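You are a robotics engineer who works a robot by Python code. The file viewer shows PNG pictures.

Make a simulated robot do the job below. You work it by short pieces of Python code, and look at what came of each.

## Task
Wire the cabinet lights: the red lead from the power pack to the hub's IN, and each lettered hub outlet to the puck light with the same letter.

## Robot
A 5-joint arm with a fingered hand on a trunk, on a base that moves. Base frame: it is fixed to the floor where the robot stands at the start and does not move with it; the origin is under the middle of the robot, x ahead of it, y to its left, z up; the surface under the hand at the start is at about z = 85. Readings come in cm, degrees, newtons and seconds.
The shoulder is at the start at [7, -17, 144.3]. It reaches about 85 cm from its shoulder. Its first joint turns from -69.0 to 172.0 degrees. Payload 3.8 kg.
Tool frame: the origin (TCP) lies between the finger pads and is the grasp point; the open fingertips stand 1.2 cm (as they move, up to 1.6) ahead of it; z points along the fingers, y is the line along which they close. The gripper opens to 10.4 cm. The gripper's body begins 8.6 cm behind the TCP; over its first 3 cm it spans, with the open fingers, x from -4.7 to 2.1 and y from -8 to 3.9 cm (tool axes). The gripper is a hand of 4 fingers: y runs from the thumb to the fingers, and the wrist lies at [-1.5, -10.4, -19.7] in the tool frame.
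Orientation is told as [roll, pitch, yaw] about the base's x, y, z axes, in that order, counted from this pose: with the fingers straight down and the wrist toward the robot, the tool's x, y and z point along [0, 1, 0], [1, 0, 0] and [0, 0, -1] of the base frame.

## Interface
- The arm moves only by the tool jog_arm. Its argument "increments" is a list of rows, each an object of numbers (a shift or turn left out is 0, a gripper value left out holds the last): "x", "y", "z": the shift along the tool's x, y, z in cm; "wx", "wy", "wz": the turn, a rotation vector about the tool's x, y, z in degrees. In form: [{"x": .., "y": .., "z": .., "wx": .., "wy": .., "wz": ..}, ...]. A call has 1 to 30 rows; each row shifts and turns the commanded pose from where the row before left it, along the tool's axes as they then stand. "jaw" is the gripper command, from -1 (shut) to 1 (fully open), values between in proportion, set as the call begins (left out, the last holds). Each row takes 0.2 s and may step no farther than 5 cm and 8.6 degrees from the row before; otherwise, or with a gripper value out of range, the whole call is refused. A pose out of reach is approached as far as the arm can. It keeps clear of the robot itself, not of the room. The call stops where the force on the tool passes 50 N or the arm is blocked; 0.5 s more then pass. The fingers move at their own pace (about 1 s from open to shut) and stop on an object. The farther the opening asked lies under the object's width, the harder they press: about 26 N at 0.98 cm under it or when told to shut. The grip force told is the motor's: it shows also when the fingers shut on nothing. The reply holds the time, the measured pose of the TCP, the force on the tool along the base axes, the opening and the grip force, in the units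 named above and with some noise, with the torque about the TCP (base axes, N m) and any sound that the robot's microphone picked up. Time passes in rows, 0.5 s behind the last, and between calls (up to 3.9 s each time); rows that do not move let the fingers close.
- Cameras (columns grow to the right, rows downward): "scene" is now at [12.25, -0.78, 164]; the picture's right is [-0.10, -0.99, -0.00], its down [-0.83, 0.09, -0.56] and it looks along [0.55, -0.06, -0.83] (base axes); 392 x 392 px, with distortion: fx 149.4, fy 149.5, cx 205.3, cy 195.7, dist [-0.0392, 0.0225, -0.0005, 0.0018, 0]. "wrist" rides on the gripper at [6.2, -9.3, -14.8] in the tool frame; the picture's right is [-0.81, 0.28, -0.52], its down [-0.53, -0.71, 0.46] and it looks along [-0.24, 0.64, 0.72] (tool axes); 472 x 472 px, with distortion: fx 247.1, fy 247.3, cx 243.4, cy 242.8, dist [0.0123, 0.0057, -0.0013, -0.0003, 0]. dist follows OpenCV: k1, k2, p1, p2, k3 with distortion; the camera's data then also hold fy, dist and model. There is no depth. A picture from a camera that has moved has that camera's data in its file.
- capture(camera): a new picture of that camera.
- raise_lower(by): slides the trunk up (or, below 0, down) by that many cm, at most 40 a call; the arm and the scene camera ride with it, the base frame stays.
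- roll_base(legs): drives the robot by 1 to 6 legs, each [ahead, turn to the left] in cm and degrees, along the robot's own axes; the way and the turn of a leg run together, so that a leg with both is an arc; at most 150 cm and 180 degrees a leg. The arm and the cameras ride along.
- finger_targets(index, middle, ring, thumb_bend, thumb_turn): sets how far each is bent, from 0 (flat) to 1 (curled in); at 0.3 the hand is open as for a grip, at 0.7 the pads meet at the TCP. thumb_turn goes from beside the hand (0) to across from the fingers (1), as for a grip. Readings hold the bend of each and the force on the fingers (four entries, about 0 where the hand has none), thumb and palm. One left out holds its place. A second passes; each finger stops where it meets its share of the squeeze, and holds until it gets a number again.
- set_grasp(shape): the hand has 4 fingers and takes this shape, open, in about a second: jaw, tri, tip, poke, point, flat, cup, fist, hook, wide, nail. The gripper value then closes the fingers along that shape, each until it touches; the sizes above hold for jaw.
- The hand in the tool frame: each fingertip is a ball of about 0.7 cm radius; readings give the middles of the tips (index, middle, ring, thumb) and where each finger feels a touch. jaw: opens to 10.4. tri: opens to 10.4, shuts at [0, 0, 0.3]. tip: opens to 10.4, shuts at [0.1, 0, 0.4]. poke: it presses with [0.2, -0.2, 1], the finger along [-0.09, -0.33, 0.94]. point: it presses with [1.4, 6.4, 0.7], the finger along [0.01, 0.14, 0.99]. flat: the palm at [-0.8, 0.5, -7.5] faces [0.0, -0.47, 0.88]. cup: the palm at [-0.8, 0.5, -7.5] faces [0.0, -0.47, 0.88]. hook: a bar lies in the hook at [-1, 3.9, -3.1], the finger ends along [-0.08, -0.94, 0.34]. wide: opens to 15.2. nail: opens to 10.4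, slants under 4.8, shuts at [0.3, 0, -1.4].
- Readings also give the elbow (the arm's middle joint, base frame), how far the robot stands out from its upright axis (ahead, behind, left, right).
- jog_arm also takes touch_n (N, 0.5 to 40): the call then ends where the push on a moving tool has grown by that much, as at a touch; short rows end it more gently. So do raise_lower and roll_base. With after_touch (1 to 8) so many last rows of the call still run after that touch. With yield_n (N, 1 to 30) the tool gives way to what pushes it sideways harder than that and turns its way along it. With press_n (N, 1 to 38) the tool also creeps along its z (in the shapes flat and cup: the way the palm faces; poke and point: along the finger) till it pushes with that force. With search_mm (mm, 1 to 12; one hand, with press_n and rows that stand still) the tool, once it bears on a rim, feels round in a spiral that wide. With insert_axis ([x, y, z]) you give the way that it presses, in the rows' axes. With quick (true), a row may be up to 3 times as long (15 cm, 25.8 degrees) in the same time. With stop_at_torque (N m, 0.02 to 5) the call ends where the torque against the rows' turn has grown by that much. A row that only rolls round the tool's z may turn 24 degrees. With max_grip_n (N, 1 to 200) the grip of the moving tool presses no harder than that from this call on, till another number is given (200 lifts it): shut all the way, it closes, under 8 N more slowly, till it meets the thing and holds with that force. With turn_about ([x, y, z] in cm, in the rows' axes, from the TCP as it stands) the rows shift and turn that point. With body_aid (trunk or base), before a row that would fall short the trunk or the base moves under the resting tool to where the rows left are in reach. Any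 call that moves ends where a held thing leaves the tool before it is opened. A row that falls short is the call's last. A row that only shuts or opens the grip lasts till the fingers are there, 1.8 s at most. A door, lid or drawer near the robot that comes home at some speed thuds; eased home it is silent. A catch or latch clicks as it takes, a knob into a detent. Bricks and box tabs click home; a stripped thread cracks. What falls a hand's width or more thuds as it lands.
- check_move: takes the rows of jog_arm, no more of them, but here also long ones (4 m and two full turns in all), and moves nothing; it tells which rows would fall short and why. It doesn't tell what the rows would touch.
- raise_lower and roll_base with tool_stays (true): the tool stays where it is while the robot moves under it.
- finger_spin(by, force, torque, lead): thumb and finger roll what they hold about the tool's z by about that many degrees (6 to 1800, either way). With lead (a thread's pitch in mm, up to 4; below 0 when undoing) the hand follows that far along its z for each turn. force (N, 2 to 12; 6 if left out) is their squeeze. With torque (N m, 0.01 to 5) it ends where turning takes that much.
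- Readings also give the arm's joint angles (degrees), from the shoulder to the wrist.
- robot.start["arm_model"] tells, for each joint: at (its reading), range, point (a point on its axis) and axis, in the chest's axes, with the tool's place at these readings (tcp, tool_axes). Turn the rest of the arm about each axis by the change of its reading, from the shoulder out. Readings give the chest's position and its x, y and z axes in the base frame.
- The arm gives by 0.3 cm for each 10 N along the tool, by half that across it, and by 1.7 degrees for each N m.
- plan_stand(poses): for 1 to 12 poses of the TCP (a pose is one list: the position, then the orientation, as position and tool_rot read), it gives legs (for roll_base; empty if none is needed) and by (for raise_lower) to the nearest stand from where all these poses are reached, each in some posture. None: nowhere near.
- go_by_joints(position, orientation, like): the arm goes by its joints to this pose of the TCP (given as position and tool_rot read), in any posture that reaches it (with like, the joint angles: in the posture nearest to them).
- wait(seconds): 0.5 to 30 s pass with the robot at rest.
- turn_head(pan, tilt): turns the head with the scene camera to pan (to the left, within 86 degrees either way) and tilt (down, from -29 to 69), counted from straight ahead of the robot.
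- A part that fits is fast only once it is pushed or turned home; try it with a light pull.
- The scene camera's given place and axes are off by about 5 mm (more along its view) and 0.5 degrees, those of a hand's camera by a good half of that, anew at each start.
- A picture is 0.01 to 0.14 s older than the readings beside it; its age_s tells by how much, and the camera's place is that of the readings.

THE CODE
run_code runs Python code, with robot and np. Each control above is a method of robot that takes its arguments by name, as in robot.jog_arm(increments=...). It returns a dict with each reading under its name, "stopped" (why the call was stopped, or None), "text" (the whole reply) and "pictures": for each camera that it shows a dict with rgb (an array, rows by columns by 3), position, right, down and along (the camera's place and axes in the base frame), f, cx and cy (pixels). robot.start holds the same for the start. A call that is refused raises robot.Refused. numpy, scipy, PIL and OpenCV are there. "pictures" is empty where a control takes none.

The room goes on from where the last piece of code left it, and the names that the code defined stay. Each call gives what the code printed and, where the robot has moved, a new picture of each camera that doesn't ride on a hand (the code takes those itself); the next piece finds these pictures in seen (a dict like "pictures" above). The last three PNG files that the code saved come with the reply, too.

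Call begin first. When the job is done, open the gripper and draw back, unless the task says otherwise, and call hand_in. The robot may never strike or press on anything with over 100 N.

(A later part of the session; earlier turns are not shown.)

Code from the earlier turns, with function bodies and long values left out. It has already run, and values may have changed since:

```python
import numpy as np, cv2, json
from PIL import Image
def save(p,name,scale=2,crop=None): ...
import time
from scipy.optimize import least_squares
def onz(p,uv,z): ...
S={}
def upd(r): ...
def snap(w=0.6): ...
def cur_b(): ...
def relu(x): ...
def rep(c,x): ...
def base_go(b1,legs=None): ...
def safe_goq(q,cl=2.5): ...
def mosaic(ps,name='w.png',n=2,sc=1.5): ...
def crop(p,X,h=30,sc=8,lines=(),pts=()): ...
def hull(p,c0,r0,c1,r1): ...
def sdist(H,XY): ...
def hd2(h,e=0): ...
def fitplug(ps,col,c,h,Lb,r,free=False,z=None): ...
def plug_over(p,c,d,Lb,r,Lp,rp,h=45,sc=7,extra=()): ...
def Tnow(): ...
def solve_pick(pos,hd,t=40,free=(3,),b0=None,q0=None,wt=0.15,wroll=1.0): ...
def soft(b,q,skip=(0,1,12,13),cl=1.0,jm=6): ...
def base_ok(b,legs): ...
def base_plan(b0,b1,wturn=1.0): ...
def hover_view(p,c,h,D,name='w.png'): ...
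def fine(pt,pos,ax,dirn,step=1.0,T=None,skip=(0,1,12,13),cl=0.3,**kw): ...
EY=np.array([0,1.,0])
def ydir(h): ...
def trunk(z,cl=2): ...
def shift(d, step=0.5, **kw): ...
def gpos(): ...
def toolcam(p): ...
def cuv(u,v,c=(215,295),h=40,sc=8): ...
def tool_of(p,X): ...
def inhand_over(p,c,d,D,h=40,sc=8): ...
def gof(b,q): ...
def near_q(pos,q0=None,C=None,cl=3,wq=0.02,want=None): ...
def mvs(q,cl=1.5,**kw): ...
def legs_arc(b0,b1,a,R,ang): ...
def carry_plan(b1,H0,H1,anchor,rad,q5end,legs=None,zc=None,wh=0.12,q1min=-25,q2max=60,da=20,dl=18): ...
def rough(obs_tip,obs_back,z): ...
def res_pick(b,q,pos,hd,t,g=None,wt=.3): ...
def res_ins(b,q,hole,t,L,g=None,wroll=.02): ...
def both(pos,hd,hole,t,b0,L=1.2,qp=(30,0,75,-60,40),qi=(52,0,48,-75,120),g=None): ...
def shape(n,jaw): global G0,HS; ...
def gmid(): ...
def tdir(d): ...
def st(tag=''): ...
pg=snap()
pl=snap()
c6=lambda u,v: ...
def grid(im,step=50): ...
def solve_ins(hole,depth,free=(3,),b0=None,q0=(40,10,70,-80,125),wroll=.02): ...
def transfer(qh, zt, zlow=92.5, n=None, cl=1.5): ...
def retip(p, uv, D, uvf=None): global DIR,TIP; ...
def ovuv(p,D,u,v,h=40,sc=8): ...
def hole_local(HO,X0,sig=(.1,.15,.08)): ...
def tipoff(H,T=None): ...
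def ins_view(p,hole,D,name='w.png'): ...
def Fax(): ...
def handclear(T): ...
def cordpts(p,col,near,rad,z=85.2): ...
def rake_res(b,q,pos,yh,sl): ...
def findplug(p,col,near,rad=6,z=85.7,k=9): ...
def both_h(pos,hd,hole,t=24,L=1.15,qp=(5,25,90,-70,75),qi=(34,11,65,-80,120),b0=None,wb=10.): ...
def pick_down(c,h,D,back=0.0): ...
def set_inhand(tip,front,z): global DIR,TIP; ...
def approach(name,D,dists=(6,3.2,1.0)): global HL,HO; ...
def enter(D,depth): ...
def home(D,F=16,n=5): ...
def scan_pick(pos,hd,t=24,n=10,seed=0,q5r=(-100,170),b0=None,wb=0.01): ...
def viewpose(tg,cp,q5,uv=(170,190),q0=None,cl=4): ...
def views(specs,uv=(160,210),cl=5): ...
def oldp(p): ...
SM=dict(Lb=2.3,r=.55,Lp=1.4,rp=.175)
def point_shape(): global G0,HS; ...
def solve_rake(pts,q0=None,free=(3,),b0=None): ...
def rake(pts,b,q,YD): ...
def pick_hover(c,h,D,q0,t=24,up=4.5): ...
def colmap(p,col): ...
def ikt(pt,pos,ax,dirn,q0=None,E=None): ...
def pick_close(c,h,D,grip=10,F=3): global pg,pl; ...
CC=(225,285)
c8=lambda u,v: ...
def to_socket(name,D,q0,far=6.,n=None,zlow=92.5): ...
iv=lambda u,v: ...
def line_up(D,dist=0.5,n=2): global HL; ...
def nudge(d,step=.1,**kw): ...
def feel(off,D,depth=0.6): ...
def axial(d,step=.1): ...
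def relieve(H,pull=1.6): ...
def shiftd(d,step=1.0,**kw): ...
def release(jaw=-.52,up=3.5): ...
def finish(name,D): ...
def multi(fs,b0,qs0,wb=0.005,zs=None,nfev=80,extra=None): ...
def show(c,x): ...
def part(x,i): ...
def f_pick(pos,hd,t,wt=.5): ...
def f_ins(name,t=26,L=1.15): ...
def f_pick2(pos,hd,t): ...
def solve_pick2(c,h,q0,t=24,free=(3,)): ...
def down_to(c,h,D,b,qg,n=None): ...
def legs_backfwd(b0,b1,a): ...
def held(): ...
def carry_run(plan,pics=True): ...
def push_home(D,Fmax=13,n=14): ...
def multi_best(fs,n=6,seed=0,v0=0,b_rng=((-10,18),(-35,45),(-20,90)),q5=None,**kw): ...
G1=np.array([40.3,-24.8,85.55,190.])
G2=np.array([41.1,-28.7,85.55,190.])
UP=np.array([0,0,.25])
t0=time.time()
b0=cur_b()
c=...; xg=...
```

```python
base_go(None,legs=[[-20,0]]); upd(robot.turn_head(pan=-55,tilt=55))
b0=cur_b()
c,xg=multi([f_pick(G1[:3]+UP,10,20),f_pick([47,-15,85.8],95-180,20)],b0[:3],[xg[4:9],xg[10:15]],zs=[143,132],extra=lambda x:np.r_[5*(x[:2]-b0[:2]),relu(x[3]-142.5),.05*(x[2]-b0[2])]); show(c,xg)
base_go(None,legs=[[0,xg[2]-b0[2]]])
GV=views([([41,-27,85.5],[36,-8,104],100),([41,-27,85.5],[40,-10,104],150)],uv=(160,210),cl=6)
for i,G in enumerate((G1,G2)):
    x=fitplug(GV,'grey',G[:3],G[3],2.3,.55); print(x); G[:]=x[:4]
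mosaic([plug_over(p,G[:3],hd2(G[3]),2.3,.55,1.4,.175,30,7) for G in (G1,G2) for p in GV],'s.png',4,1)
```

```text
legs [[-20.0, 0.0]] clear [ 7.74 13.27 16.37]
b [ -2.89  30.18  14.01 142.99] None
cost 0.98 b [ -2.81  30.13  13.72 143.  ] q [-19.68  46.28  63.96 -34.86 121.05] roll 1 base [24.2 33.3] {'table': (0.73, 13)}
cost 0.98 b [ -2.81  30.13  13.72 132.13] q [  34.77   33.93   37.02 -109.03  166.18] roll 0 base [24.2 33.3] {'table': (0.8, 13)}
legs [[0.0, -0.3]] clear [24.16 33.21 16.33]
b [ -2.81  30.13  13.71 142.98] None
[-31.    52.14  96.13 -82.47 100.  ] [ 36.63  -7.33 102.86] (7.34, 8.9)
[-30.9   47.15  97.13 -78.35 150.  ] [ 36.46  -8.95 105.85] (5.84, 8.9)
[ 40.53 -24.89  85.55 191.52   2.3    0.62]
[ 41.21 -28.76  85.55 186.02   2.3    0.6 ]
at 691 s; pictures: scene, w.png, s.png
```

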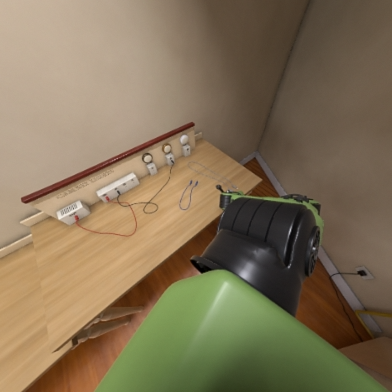

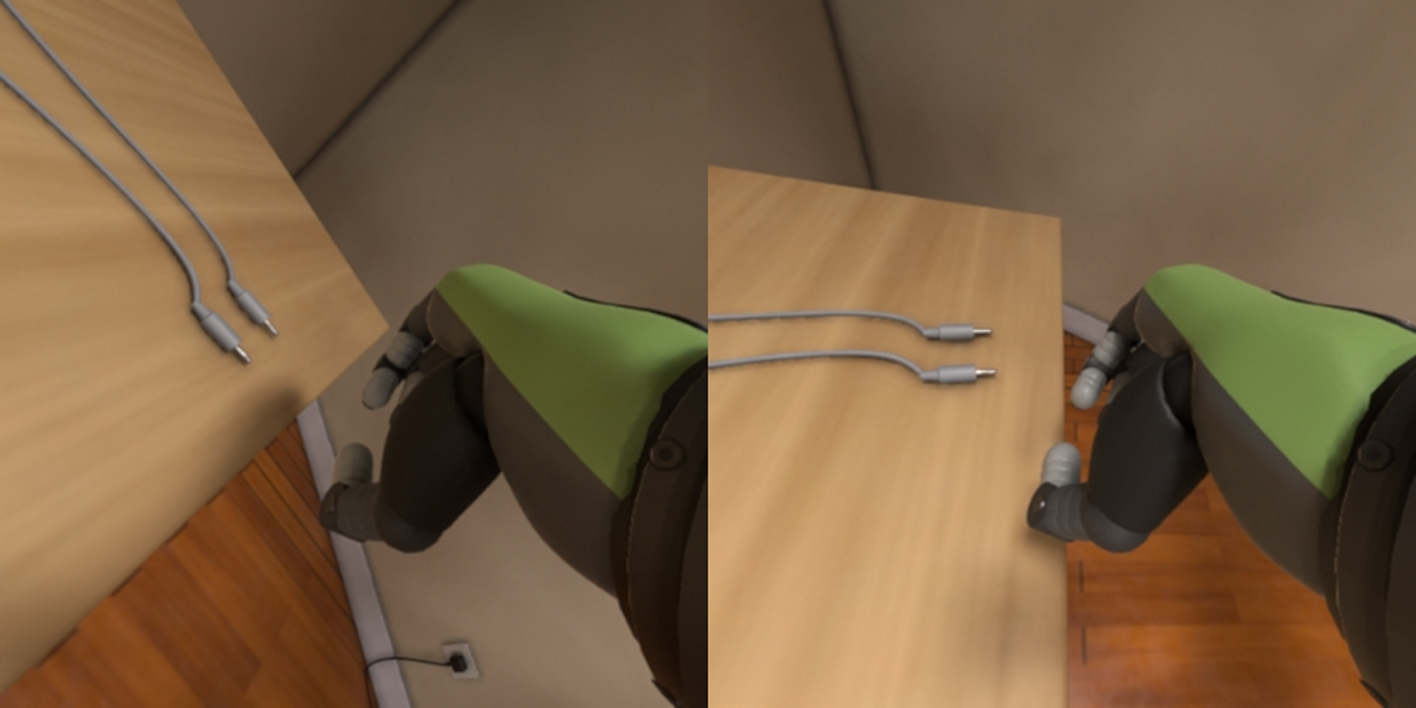

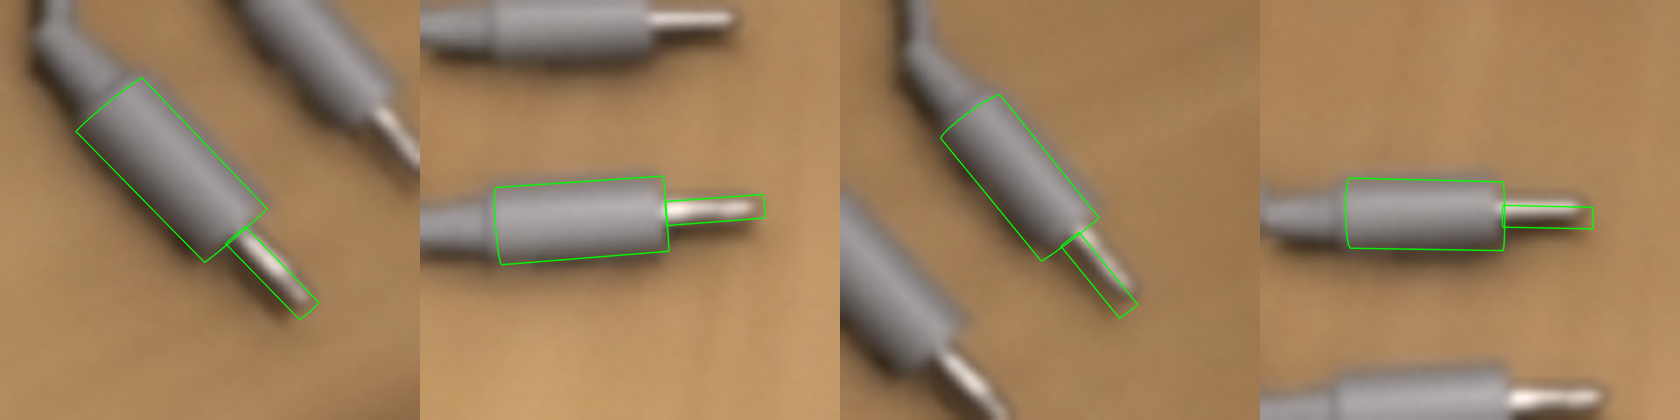

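```python
G1[:]=[40.55,-24.87,85.55,190]; G2[:]=[41.25,-28.8,85.55,190]
def solve_p(c,h,t,q0,zmax=145,free=(3,),z0=135):
    b0=cur_b(); f=f_pick(np.array(c)+UP,h,t,wt=.3); free=list(free)
    def full(x):
        b=b0.copy(); b[free]=x[5:]; return b
    s=least_squares(lambda x:np.r_[f(full(x),x[:5]),relu(full(x)[3]-zmax),.01*(full(x)-b0)],np.r_[q0,[z0 if i==3 else b0[i] for i in free]]); b=full(s.x); rep(s.cost,np.r_[b,s.x[:5]]); print('yaw,roll',s.fun[3:5],'t',t+s.fun[5]/.3); return b,s.x[:5]
def down_to(c,h,D,b,qg,n=None,rev=False,up=5):
    up=min(up,148.3-b[3]); transfer(qg,b[3]+up,zlow=94,n=n); trunk(b[3]+1.9,1.0); hh=h+180*rev
    g=gmid(); e=(Tnow()@np.r_[g,1])[:3]-c; print('over',e)
    if np.hypot(e[0],e[1])>0.1:
        T=Tnow(); fine(g,np.r_[c[:2],c[2]+e[2]],EY,T[:3,1]*.5+ydir(hh)*.5,step=.8)
    e=(Tnow()@np.r_[g,1])[:3]-c; upd(robot.raise_lower(by=float(0.85-e[2]),touch_n=2)); p=snap()
    pl_=p['T'][:3,:3].T@hd2(hh); print('over',(p['T']@np.r_[g,1])[:3]-c,'yaw %.1f t %.1f roll %.1f'%(57*pl_[1],np.degrees(np.arctan2(pl_[2],pl_[0])),57*p['T'][2,1])); hover_view(p,c,h,D); return p
upd(robot.jog_arm(increments=[{}],jaw=-.62)); print(S['r']['opening'])
b,qg=solve_p(G1[:3],10,20,xg[4:9],zmax=144.3,z0=143)
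p=down_to(G1[:3],G1[3],SM,b,qg,n=2,rev=True)
```

```text
2.09
cost 0.16 b [ -2.79  30.14  13.71 144.47] q [-16.17  44.25  58.62 -31.97 117.91] roll 0 base [24.1 33.3] {'table': (0.77, 13)}
yaw,roll [-0.03  0.31] t 21.49229461323606
[ 37.6 -21.6  93.5] 0.0 1.96
[ 40.5 -24.6  89.5] 0.0 1.96
over [-0.08  0.2   2.06]
fine err [ 0.    0.05 -0.04] ang 0.06 F [0.5  0.77 0.  ] cz 146.82
  >> stopped: the force on the tool changed by as much as was asked; the commanded pose is now the measured one
over [ 0.15 -0.05  1.01] yaw -0.1 t 21.8 roll 0.2
at 700 s; pictures: scene, w.png
```

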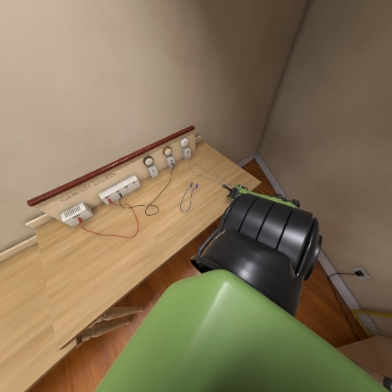

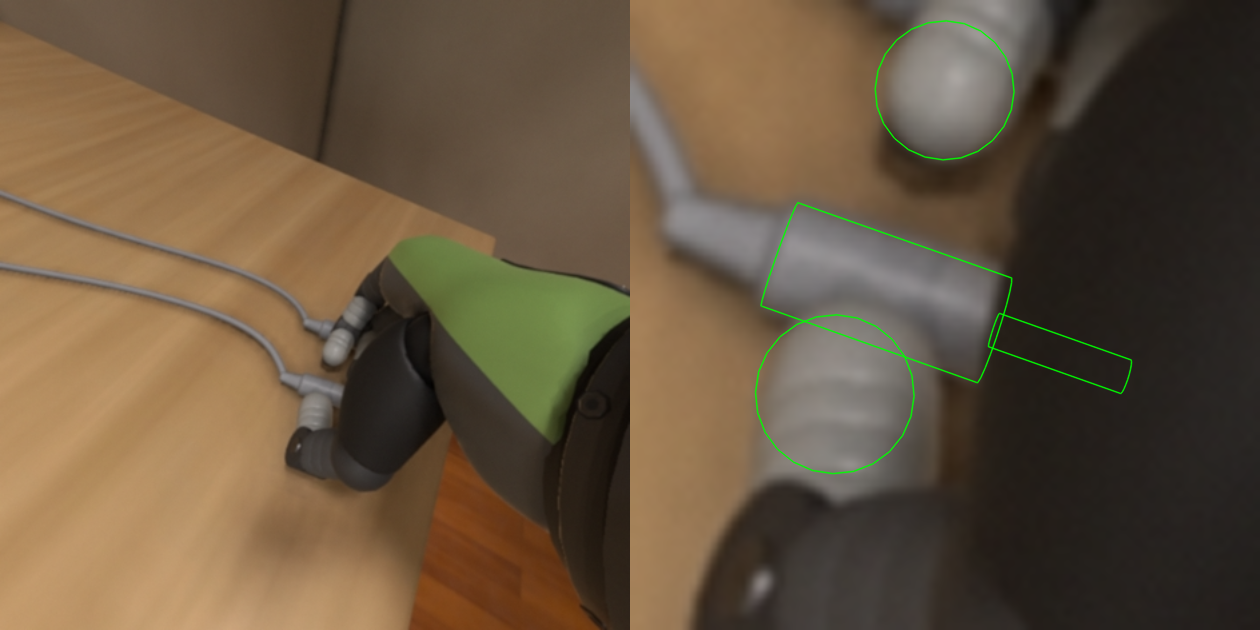

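```python
st()
def pick_close(c,h,D,grip=10,F=3.5):
    global pg,pl
    for i in range(5):
        hgt=(Tnow()@np.r_[gmid(),1])[2]-c[2]
        if hgt<0.38 or max(S['r']['finger forces'])>0.6: break
        r=upd(robot.raise_lower(by=-float(np.clip(hgt-0.25,0.2,0.5)),touch_n=2.5))
    st('down'); print('height',hgt)
    assert hgt<0.6
    r=upd(robot.jog_arm(increments=[{},{},{}],press_n=F,insert_axis=tdir([0,0,-1])))
    r=upd(robot.jog_arm(increments=[{},{},{},{}],jaw=-1,max_grip_n=5,press_n=F,insert_axis=tdir([0,0,-1]))); st('shut'); print((Tnow()@np.r_[gmid(),1])[:3]-c)
    pg=snap(); upd(robot.raise_lower(by=1.5,touch_n=20))
    upd(robot.jog_arm(increments=[{},{}],jaw=-1,max_grip_n=grip)); pl=snap(); st('lifted')
    mosaic([crop(x,CC,30,10) for x in (pg,pl)],'w.png',2,1)
pick_close(G1[:3],G1[3],SM); save(pl,'s.png',1.5)
```

```text
t 700.2 open 1.96 ff [0.0, 0.0, 0.1, 0.0, 0.0, 0.0] touch None tips [0.25, 1.7, -1.45] [0.28, -1.86, -1.36] F [-0.25  0.36  0.71]
  >> stopped: the force on the tool changed by as much as was asked; the commanded pose is now the measured one
down t 701.2 open 1.93 ff [2.0, 0.0, 0.0, 0.0, 0.0, 0.1] touch [[-0.26, 3.61, -1.68], None, None, None] tips [0.37, 1.74, -1.33] [0.28, -1.86, -1.36] F [-0.22  0.88  2.1 ]
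height 0.970812235555556
Traceback (most recent call last):
  File "code120", line 16, in <module>
    pick_close(G1[:3],G1[3],SM); save(pl,'s.png',1.5)
    ~~~~~~~~~~^^^^^^^^^^^^^^^^^
  File "code120", line 10, in pick_close
    assert hgt<0.6
           ^^^^^^^
AssertionError
at 701 s; pictures: scene
```

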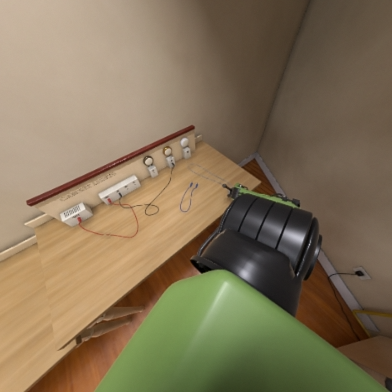

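```python
upd(robot.raise_lower(by=1.5)); mvs(near_q(gpos()+[0,2,5.],cl=1),cl=.5); point_shape()
pts=np.array([[41.0,-26.9,85.85],[41.5,-29.5,85.85],[41.9,-31.6,85.85]])
bk,qk,YD=solve_rake(pts,q0=S['q'])
```

```text
cost 0.03 b [ -2.71  30.04  13.71 147.  ] q [ -3.06  38.98  54.34 -58.12  99.91] roll 3 base [24.2 33.2] {'table': (1.95, 1)}
z [ 0.01 -0.04 -1.  ] y [ 0.06 -1.    0.04]
at 706 s; pictures: scene
```

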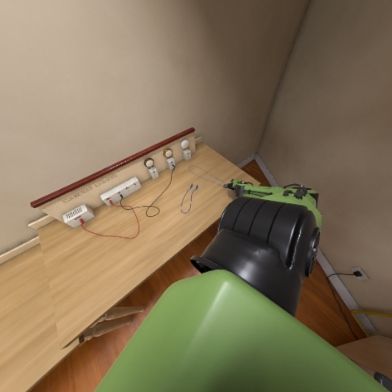

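```python
p0,p1=rake(pts,bk,qk,YD)
shift(np.array([0,.6,1.3]),step=.5,cl=0); mvs(near_q(gpos()+[-4,6,6.],cl=1),cl=.5); shape('nail',-.6)
GV=views([([41,-28,85.5],[38,-10,104],140)],uv=(160,210),cl=6); p=GV[0]
G1[:]=fitplug(GV,'grey',G1[:3],190,2.3,.55)[:4]; c=findplug(p,'grey',[42,-33,85.5],rad=3.5,z=85.55); G2[:]=fitplug(GV,'grey',c,190,2.3,.55)[:4]; print(G1,G2)
mosaic([cv2.resize(p['rgb'],(630,630))]+[plug_over(p,G[:3],hd2(G[3]),2.3,.55,1.4,.175,45,7) for G in (G1,G2)],'w.png',3,1)
```

```text
[ 40.9 -26.8  89.8] 0.0 9.61
fine err [0.13 0.   0.08] ang 0.16 F [ 0.26 -0.47 -0.4 ] cz 146.97
fine err [ 0.03 -0.18  0.02] ang 0.72 F [-0.39 -0.86 -0.6 ] cz 146.97
 t 711.7 open 9.61 ff [0.0, 0.1, 0.1, 0.0, 0.1, 0.1] touch None tips [1.33, 6.17, 0.05] [1.78, 3.11, -2.67] F [-0.39 -0.86 -0.6 ]
fine err [-0.17  0.06  0.08] ang 0.28 F [ 1.03 -0.16 -0.1 ] cz 146.97
fine err [0.09 0.07 0.02] ang 0.08 F [-0.13  0.99  0.8 ] cz 146.97
fine err [-0.03  0.07 -0.07] ang 0.12 F [ 0.38 -0.55 -0.5 ] cz 146.97
nail 2.01 [[0.29, 1.69, -1.28], [-0.9, -0.39, -4.74], [-2.49, -0.7, -5.49], [0.14, -1.84, -1.43]]
[-27.3   43.45  88.44 -71.09 140.  ] [ 36.89  -9.79 106.04] (5.93, 8.9)
[ 40.54 -24.99  85.55 191.68] [ 41.73 -32.9   85.55 206.93]
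at 725 s; pictures: scene, w.png
```

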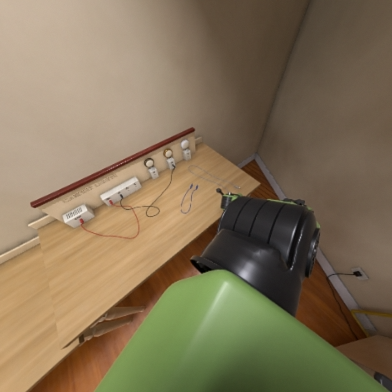

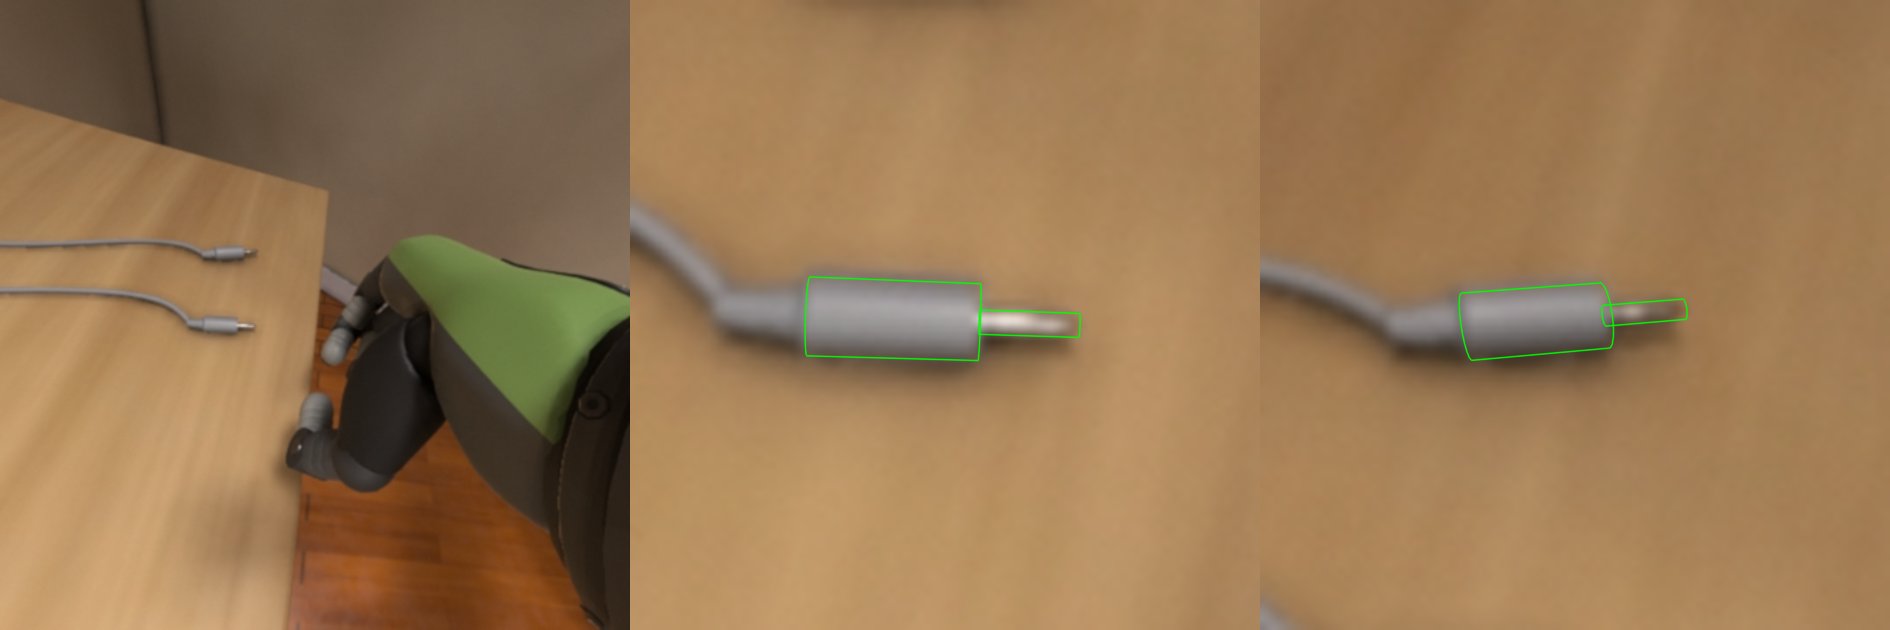

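```python
G1[:]=[40.55,-24.92,85.55,191]
b,qg=solve_p(G1[:3],11,20,xg[4:9],zmax=144.3,z0=143)
p=down_to(G1[:3],G1[3],SM,b,qg,n=2,rev=True); Image.open('w.png').save('s.png')
pick_close(G1[:3],G1[3],SM)
```

```text
cost 0.18 b [ -2.7   30.04  13.71 144.47] q [-16.63  44.39  58.72 -31.03 117.56] roll 0 base [24.2 33.2] {'table': (0.77, 13)}
yaw,roll [-0.03  0.33] t 21.55833141323054
[ 37.5 -21.7  93.3] 0.1 2.05
[ 40.5 -24.5  89.8] 0.0 2.05
over [-0.15  0.33  2.23]
fine err [ 0.09  0.01 -0.03] ang 0.19 F [ 0.2   0.03 -1.2 ] cz 146.67
over [ 0.12 -0.08  0.87] yaw -0.0 t 22.4 roll 0.0
down t 734.0 open 2.05 ff [0.1, 0.0, 0.0, 0.0, 0.9, 0.0] touch [None, None, None, [-0.22, -1.99, -0.79]] tips [0.28, 1.67, -1.42] [0.39, -1.8, -1.47] F [0.47 0.26 1.4 ]
height 0.2427987586172975
shut t 736.1 open 0.86 ff [4.9, 0.1, 0.1, 0.1, 3.9, 0.0] touch [[0.23, 0.62, -1.27], None, None, [0.18, -0.69, -1.43]] tips [0.39, 0.92, -1.39] [0.32, -1.31, -1.6] F [-0.51  0.17  3.05]
[0.17 0.15 0.31]
lifted t 739.7 open 0.59 ff [3.9, 0.1, 0.0, 0.0, 3.9, 0.0] touch [[0.37, 0.41, -1.3], None, None, [0.15, -0.7, -1.47]] tips [0.28, 0.82, -1.38] [0.26, -1.28, -1.5] F [-0.07 -0.3  -0.48]
at 740 s; pictures: scene, s.png, w.png
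```

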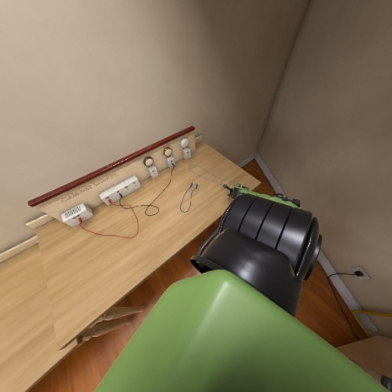

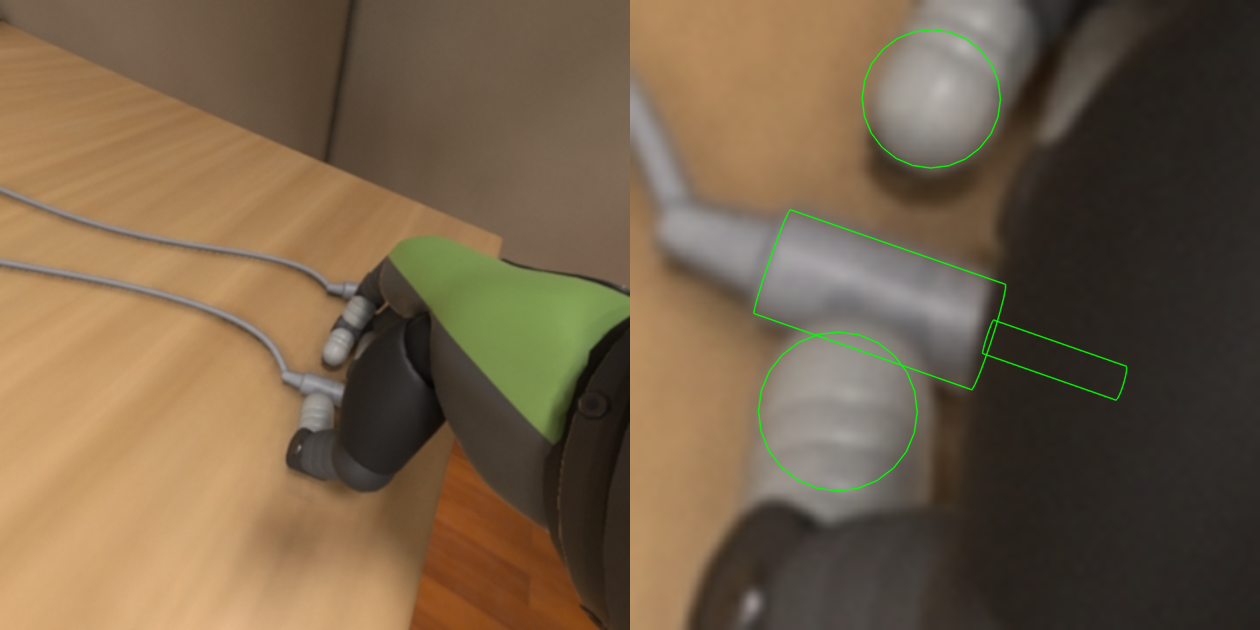

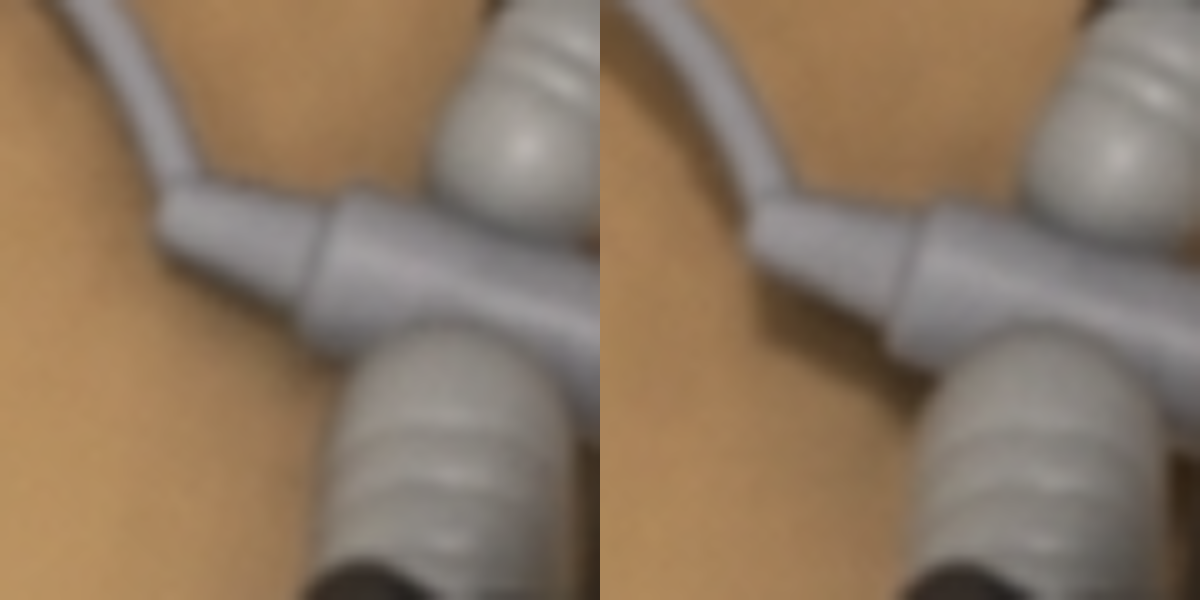

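```python
def place(c,h,t,q0,z0,n=4):
    b,qg=solve_p(np.array(c,float),h,t,q0,z0=z0)
    mvs(near_q(gpos()+[0.5,0,2.5],cl=0.5),cl=.3)
    transfer(qg,b[3]+3,zlow=90,n=n,cl=1.0); trunk(b[3]+1.3,.5)
    for i in range(6):
        hgt=gpos()[2]-85.55
        if hgt<0.3: break
        r=upd(robot.raise_lower(by=-float(np.clip(hgt-0.25,0.2,0.8)),touch_n=2.5))
        if r['stopped'] and robot.wait(seconds=.5)['mean force'][2]>0.7: break
    st('set'); print(gpos())
    upd(robot.jog_arm(increments=[{},{}],jaw=-.6)); st('open'); upd(robot.raise_lower(by=1.0)); pa=snap(); trunk(min(148.3,cur_b()[3]+3)); return pa
pa=place([47,-15,85.55],95-180,21,xg[10:15],132)
mvs(near_q(gpos()+[3,0,5.],cl=1),cl=.5); p=snap(); mosaic([pa,p])
```

```text
cost 0.15 b [ -2.8   30.14  13.71 132.14] q [  34.79   33.93   36.96 -109.02  166.17] roll 0 base [24.2 33.3] {'table': (0.8, 13)}
yaw,roll [0.1  0.05] t 19.397913345296693
[ 43.1 -23.   89.3] 3.8 0.59
[ 44.6 -20.3  89.4] 3.7 0.59
[ 45.8 -17.7  89.5] 3.9 0.56
[ 47.  -14.9  88.8] 3.7 0.56
  >> stopped: the force on the tool changed by as much as was asked; the commanded pose is now the measured one
set t 755.6 open 0.6 ff [4.4, 0.0, 0.0, 0.0, 4.2, 0.0] touch [[0.33, 0.39, -1.22], None, None, [0.32, -0.66, -1.41]] tips [0.35, 0.9, -1.31] [0.32, -1.25, -1.47] F [-0.05  1.1   1.2 ]
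[ 47.02 -14.82  85.87]
open t 757.5 open 2.13 ff [0.0, 0.1, 0.1, 0.0, 0.2, 0.1] touch None tips [0.34, 1.78, -1.3] [0.32, -1.89, -1.46] F [-0.14  0.09  1.08]
at 762 s; pictures: scene, w.png
```

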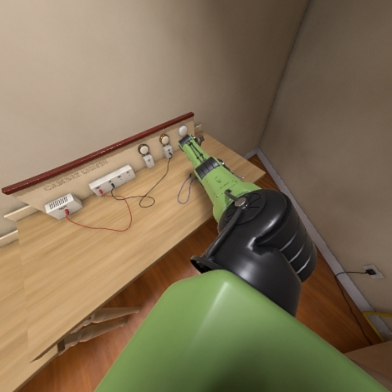

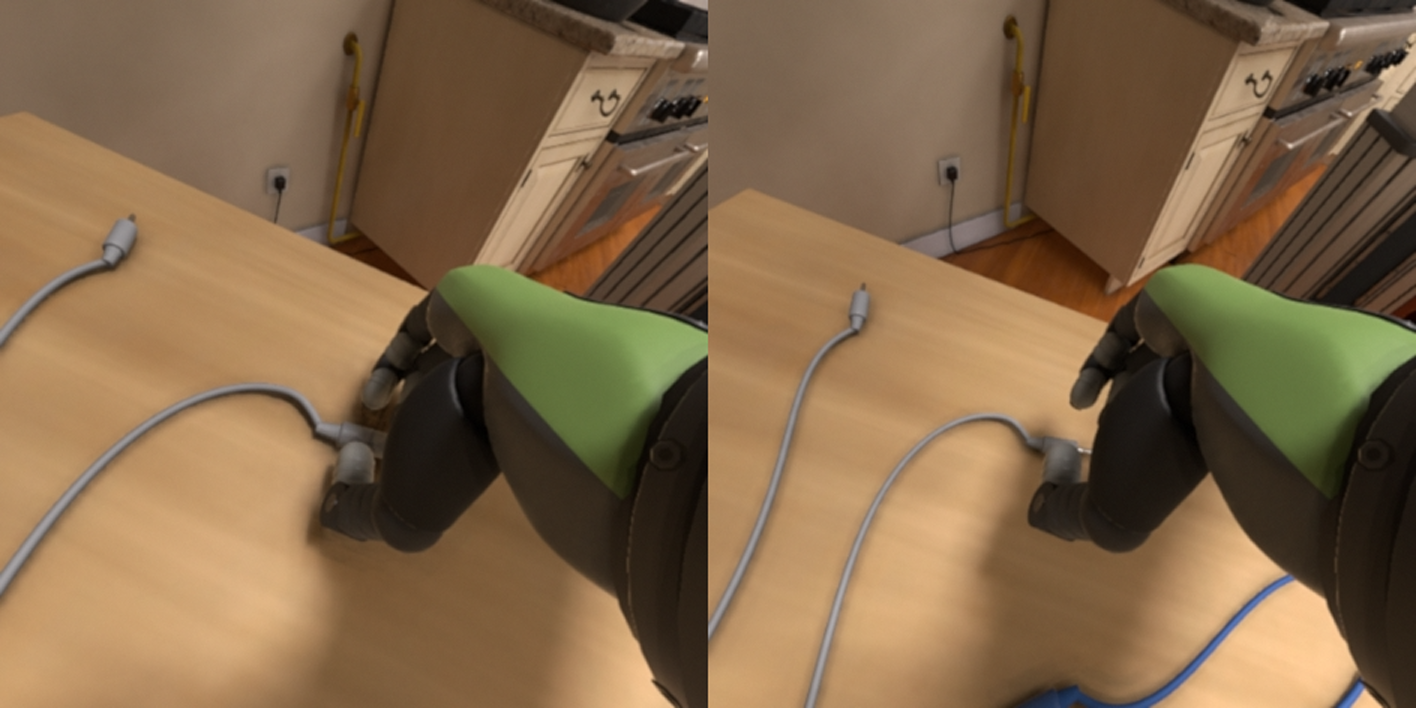

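```python
c=findplug(pa,'grey',[47,-15,85.5],rad=1.5,z=85.55); print(c, onz(pa,np.array([318,428])/1.5,85.55),onz(p,np.array([1090-708,453])/1.5,85.55),onz(p,np.array([1030-708,441])/1.5,85.55))
G1[:]=[46.7,-14.9,85.55,100]
t0=time.time()
for t in (-15,10):
  print('t',t)
  for c,x in multi_best([f_pick(G1[:3]+UP,G1[3],24),f_pick(G2[:3]+UP,G2[3]-180,t,wt=.3),f_pick([49,-35,85.8],135,t,wt=.3)],n=4,b_rng=((-8,6),(-35,-15),(30,80)))[:1]: show(c,x)
for v0,h0 in ((15,45),(25,25),(40,20)):
    c,x=multi([f_ins('hB')],[14,v0,h0],[[30,25,60,-80,130]],wb=0.03); show(c,x)
print(time.time()-t0)
```

```text
[ 47.29 -14.2   85.55] [ 47.57 -16.85  85.55] [ 46.73 -12.46  85.55] [ 47.42 -16.72  85.55]
t -15
cost 0.00 b [ -8.24 -40.76  64.82 145.46] q [ -3.21  23.7   70.88 -30.17  72.43] roll 0 base [11.3 27.5] {'table': (0.6, 8)}
cost 0.00 b [ -8.24 -40.76  64.82 143.99] q [   1.04   24.56   73.91 -107.05  115.23] roll -0 base [11.3 27.5] {'table': (0.8, 1)}
cost 0.00 b [ -8.24 -40.76  64.82 145.03] q [-26.65  40.46  83.37 -31.24  41.74] roll -0 base [11.3 27.5] {'table': (0.8, 1)}
t 10
cost 0.03 b [  1.38 -65.72  94.73 131.82] q [ -2.8   38.72  90.63 -66.17 102.51] roll -0 base [ 7.8 14.3] {'table': (0.6, 8)}
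cost 0.03 b [  1.38 -65.72  94.73 142.15] q [  -0.1    24.33   78.77 -109.    154.52] roll -0 base [ 7.8 14.3] {'table': (0.84, 13)}
cost 0.03 b [  1.38 -65.72  94.73 147.  ] q [-30.17  40.62  76.43 -21.04  81.97] roll 0 base [ 7.8 14.3] {'table': (0.84, 13)}
cost 0.07 b [ 14.6   16.02  45.45 129.38] q [ 25.26  25.23  78.8  -96.81 139.87] roll -26 base [26.  8.] {'table': (2.46, 8), 'rail': (2.59, 20), 'hub': (0.56, 1), 'plughA': (1.93, 13)}
cost 0.07 b [ 14.33  27.08  26.27 123.  ] q [  33.25   16.32   83.63 -100.69  124.19] roll -32 base [16.2 12.8] {'table': (2.2, 8), 'rail': (2.59, 20), 'hub': (0.56, 1), 'plughA': (2.28, 13)}
cost 0.05 b [ 14.52  40.56  19.9  127.15] q [ 29.43  21.24  78.65 -91.99 115.56] roll -25 base [ 4.8 14.3] {'table': (2.54, 8), 'rail': (2.59, 20), 'hub': (0.56, 1), 'plughA': (1.84, 13)}
56.63345193862915
at 762 s; pictures: none, as the robot has not moved
```

```python
print('cabinet',onz(p,np.array([1112-708,292])/1.5,0),onz(p,np.array([1200-708,245])/1.5,0),'wall',onz(p,np.array([950-708,255])/1.5,0),onz(p,np.array([1030-708,222])/1.5,0))
G1[:]=[47.1,-14.7,85.55,100]
c,xg=multi([f_pick(G1[:3]+UP,G1[3],24)],[-2,-24,55],[[-15,25,85,-30,70]],zs=[140],wb=.02,extra=lambda x:[relu(x[3]-142),.3*relu(-20-x[4])]); show(c,xg)
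trunk(145); safe_goq(np.array([8,15,118,-90,110.])); base_go(xg[:3]); upd(robot.turn_head(pan=-45,tilt=55))
GV=views([(G1[:3],[30,-18,104],75)],uv=(150,220),cl=6); p=GV[0]
G1[:]=fitplug(GV,'grey',G1[:3],G1[3],2.3,.55)[:4]; print(G1)
mosaic([cv2.resize(p['rgb'],(630,630)),plug_over(p,G1[:3],hd2(G1[3]),2.3,.55,1.4,.175,45,7)],'w.png',2,1)
```

```text
cabinet [-70.49  -8.09   0.  ] [-131.7    29.96    0.  ] wall [-56.48 -77.47   0.  ] [-97.31 -56.46   0.  ]
cost 0.01 b [ -0.83 -29.08  54.38 142.  ] q [-20.01  22.28  96.07 -35.92  67.89] roll 0 base [ 6.4 21.7] {'table': (0.6, 8)}
legs [[0.0, 78.1], [-59.3, 0.0], [0.0, -37.4]] clear [ 6.39 17.5  14.58]
b [ -0.02 -29.29  54.97 144.97] None
[-31.    26.34 114.26 -63.82  75.  ] [ 35.77 -20.   106.48] (4.95, 8.9)
[ 47.12 -14.7   85.55  99.08]
at 779 s; pictures: scene, w.png
```

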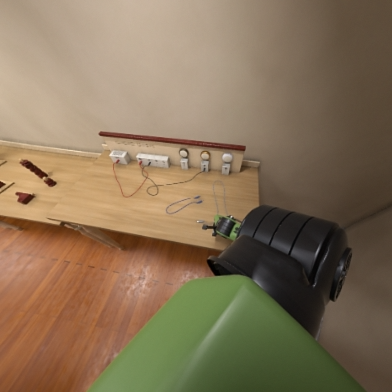

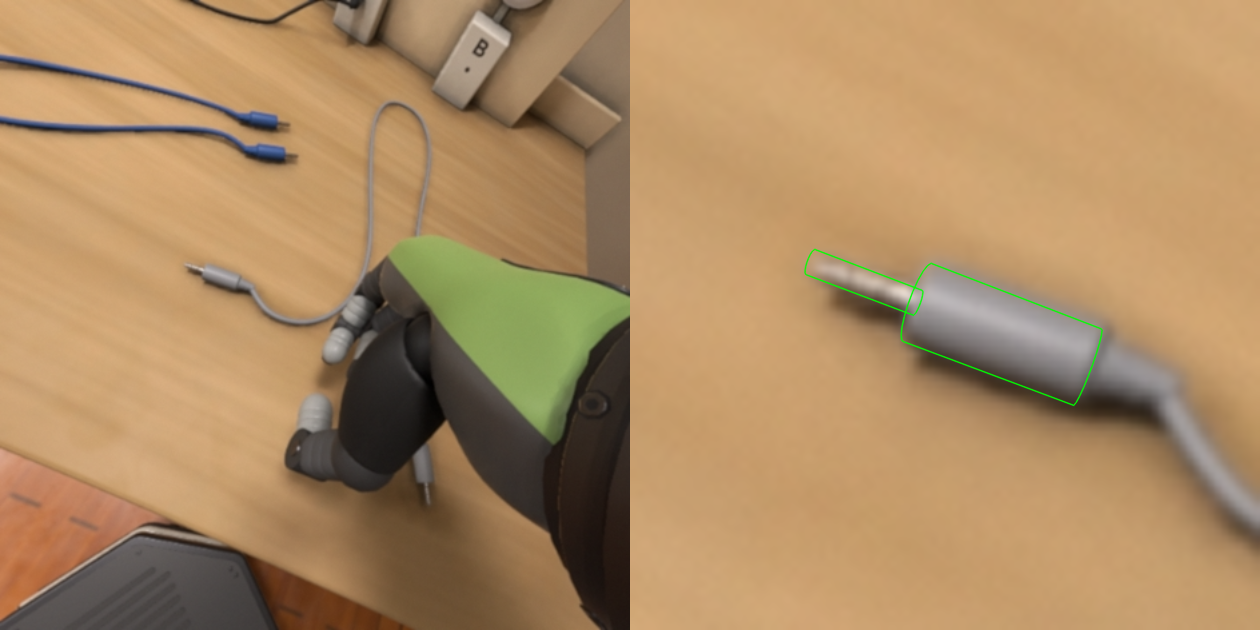

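```python
b,qg=solve_p(G1[:3],G1[3],24,xg[4:9],zmax=144,z0=142)
p=down_to(G1[:3],G1[3],SM,b,qg,n=2); Image.open('w.png').save('s.png')
pick_close(G1[:3],G1[3],SM)
```

```text
cost 0.00 b [ -0.02 -29.28  54.97 135.81] q [-23.97  27.14 110.84 -47.67  74.06] roll -0 base [ 5.6 20.8] {'table': (0.6, 8)}
yaw,roll [ 0. -0.] t 24.006647133408254
[ 44.5 -18.9  93.6] 0.1 2.13
[ 47.  -14.7  90.7] 0.1 2.13
over [-0.17  0.02  2.03]
fine err [-0.03  0.02  0.02] ang 0.08 F [-0.23 -0.54  1.2 ] cz 137.66
over [0.08 0.02 0.83] yaw 0.0 t 23.9 roll 0.1
down t 787.3 open 2.13 ff [0.0, 0.0, 0.0, 0.1, 0.1, 0.0] touch None tips [0.34, 1.78, -1.3] [0.32, -1.89, -1.46] F [-0.5  -0.77  0.4 ]
height 0.28657913456676454
shut t 789.6 open 0.94 ff [6.3, 0.1, 0.0, 0.1, 3.9, 0.0] touch [[0.11, 0.85, -1.12], None, None, [0.25, -0.85, -1.45]] tips [0.37, 1.02, -1.52] [0.32, -1.24, -1.64] F [0.25 0.06 3.39]
[-0.01 -0.05  0.29]
lifted t 792.9 open 0.7 ff [4.0, 0.0, 0.0, 0.0, 3.9, 0.0] touch [[0.31, 0.5, -1.31], None, None, [0.22, -0.75, -1.36]] tips [0.39, 0.89, -1.41] [0.16, -1.22, -1.46] F [ 0.11  0.27 -0.03]
at 793 s; pictures: scene, s.png, w.png
```

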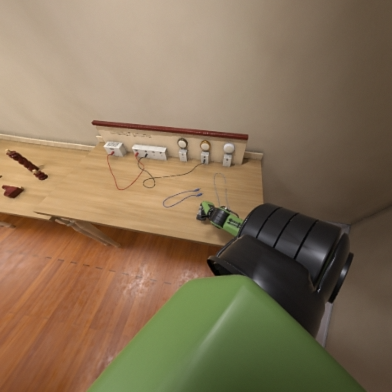

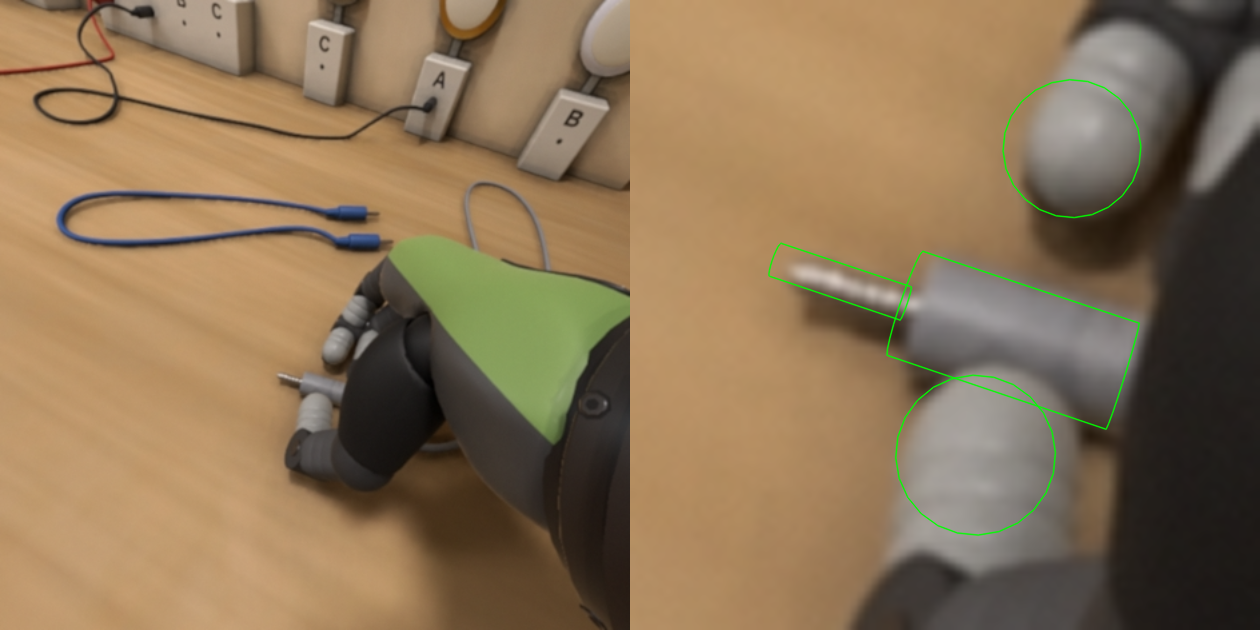

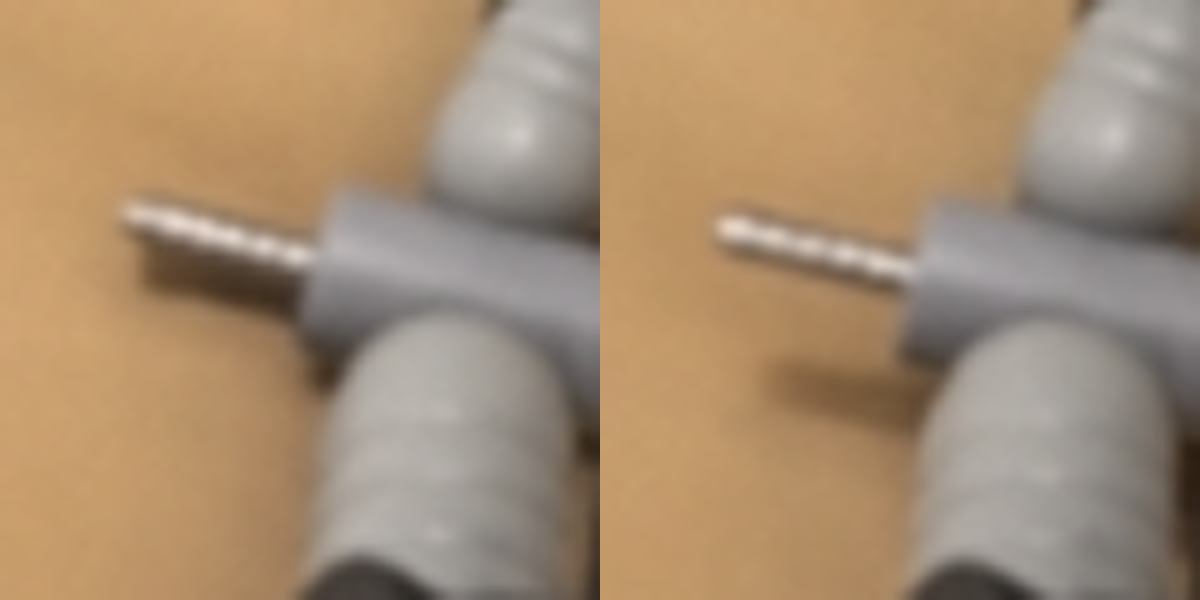

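```python
set_inhand((120,211),(318,262),85.55); retip(pl,c8(112,226),SM,c8(316,275))
trunk(cur_b()[3]+4); mvs(near_q([60,-15,95]),cl=2); trunk(136.5)
c,xi2=multi([f_ins('hB')],[14,18,42],[[25,25,78,-96,138]],wb=0.03); show(c,xi2)
plan=carry_plan(xi2[:3],[64,-14,96],[72,18,96],[75,-5,85],32,135,da=14,dl=12,wh=.2)
```

```text
tip [ 2.48 -0.27 -0.25] front [ 1.2  -0.16 -0.82] len 1.41 dir [ 0.91 -0.08  0.41]
tip moved [-0.01 -0.1   0.06] len 1.44 dir [ 0.91 -0.09  0.41]
cost 0.07 b [ 14.55  18.94  42.36 129.  ] q [ 25.05  24.76  80.28 -96.98 137.25] roll -26 base [23.3  8.7] {'table': (2.47, 8), 'rail': (2.59, 20), 'hub': (0.56, 1), 'plughA': (1.93, 13)}
[ 0. 10.] q [ -2.  41. 101. -74.  76.] g [ 66. -18.  96.] [63. -6. 96.] dir 86 -32 r 19 (4.44, 8.9) [ 5.6 19.3 10.1]
[ 0. 10.] q [ -3.  47.  96. -87.  82.] g [ 67. -15.  96.] [63. -3. 96.] dir 79 -42 r 17 (9.76, 8.9) [ 5.6 18.1 10. ]
[12.  0.] q [ -9.  52.  96. -96.  89.] g [ 65. -11.  96.] [68.  0. 96.] dir 61 -49 r 16 (9.75, 8.9) [ 5.6 15.2  9.9]
[12.  0.] q [ -19.   55.  100. -107.   95.] g [66. -8. 96.] [69.  3. 96.] dir 42 -55 r 15 (9.6, 8.9) [ 8.4 12.3  9.7]
[12.  0.] q [ -25.   57.   96. -109.  100.] g [70. -3. 95.] [73.  9. 95.] dir 26 -55 r 17 (8.92, 8.9) [13.9  9.4  8.9]
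[12.  0.] q [ -25.   56.   80. -109.  106.] g [76.  0. 95.] [79. 11. 95.] dir 2 -50 r 20 (7.88, 8.9) [21.3  6.5  6.6]
[  0. -11.] q [ -25.   56.   87. -109.  112.] g [78. 16. 95.] [77.  3. 95.] dir 3 -45 r 23 (6.39, 8.9) [27.   6.5  6.4]
[  0. -11.] q [ -25.   53.  111. -109.  119.] g [71. 16. 96.] [70.  5. 96.] dir 23 -37 r 24 (8.02, 8.9) [27.   7.7  9.7]
[  0. -11.] q [-13.  43. 114. -96. 126.] g [71. 19. 96.] [71.  8. 96.] dir 27 -17 r 27 (9.2, 8.9) [27.   9.4 10.2]
[4. 0.] q [ -8.  35. 115. -90. 132.] g [71. 15. 96.] [74. 18. 96.] dir 27 -7 r 25 (9.43, 8.9) [23.3  8.7  9.4]
at 797 s; pictures: scene
```

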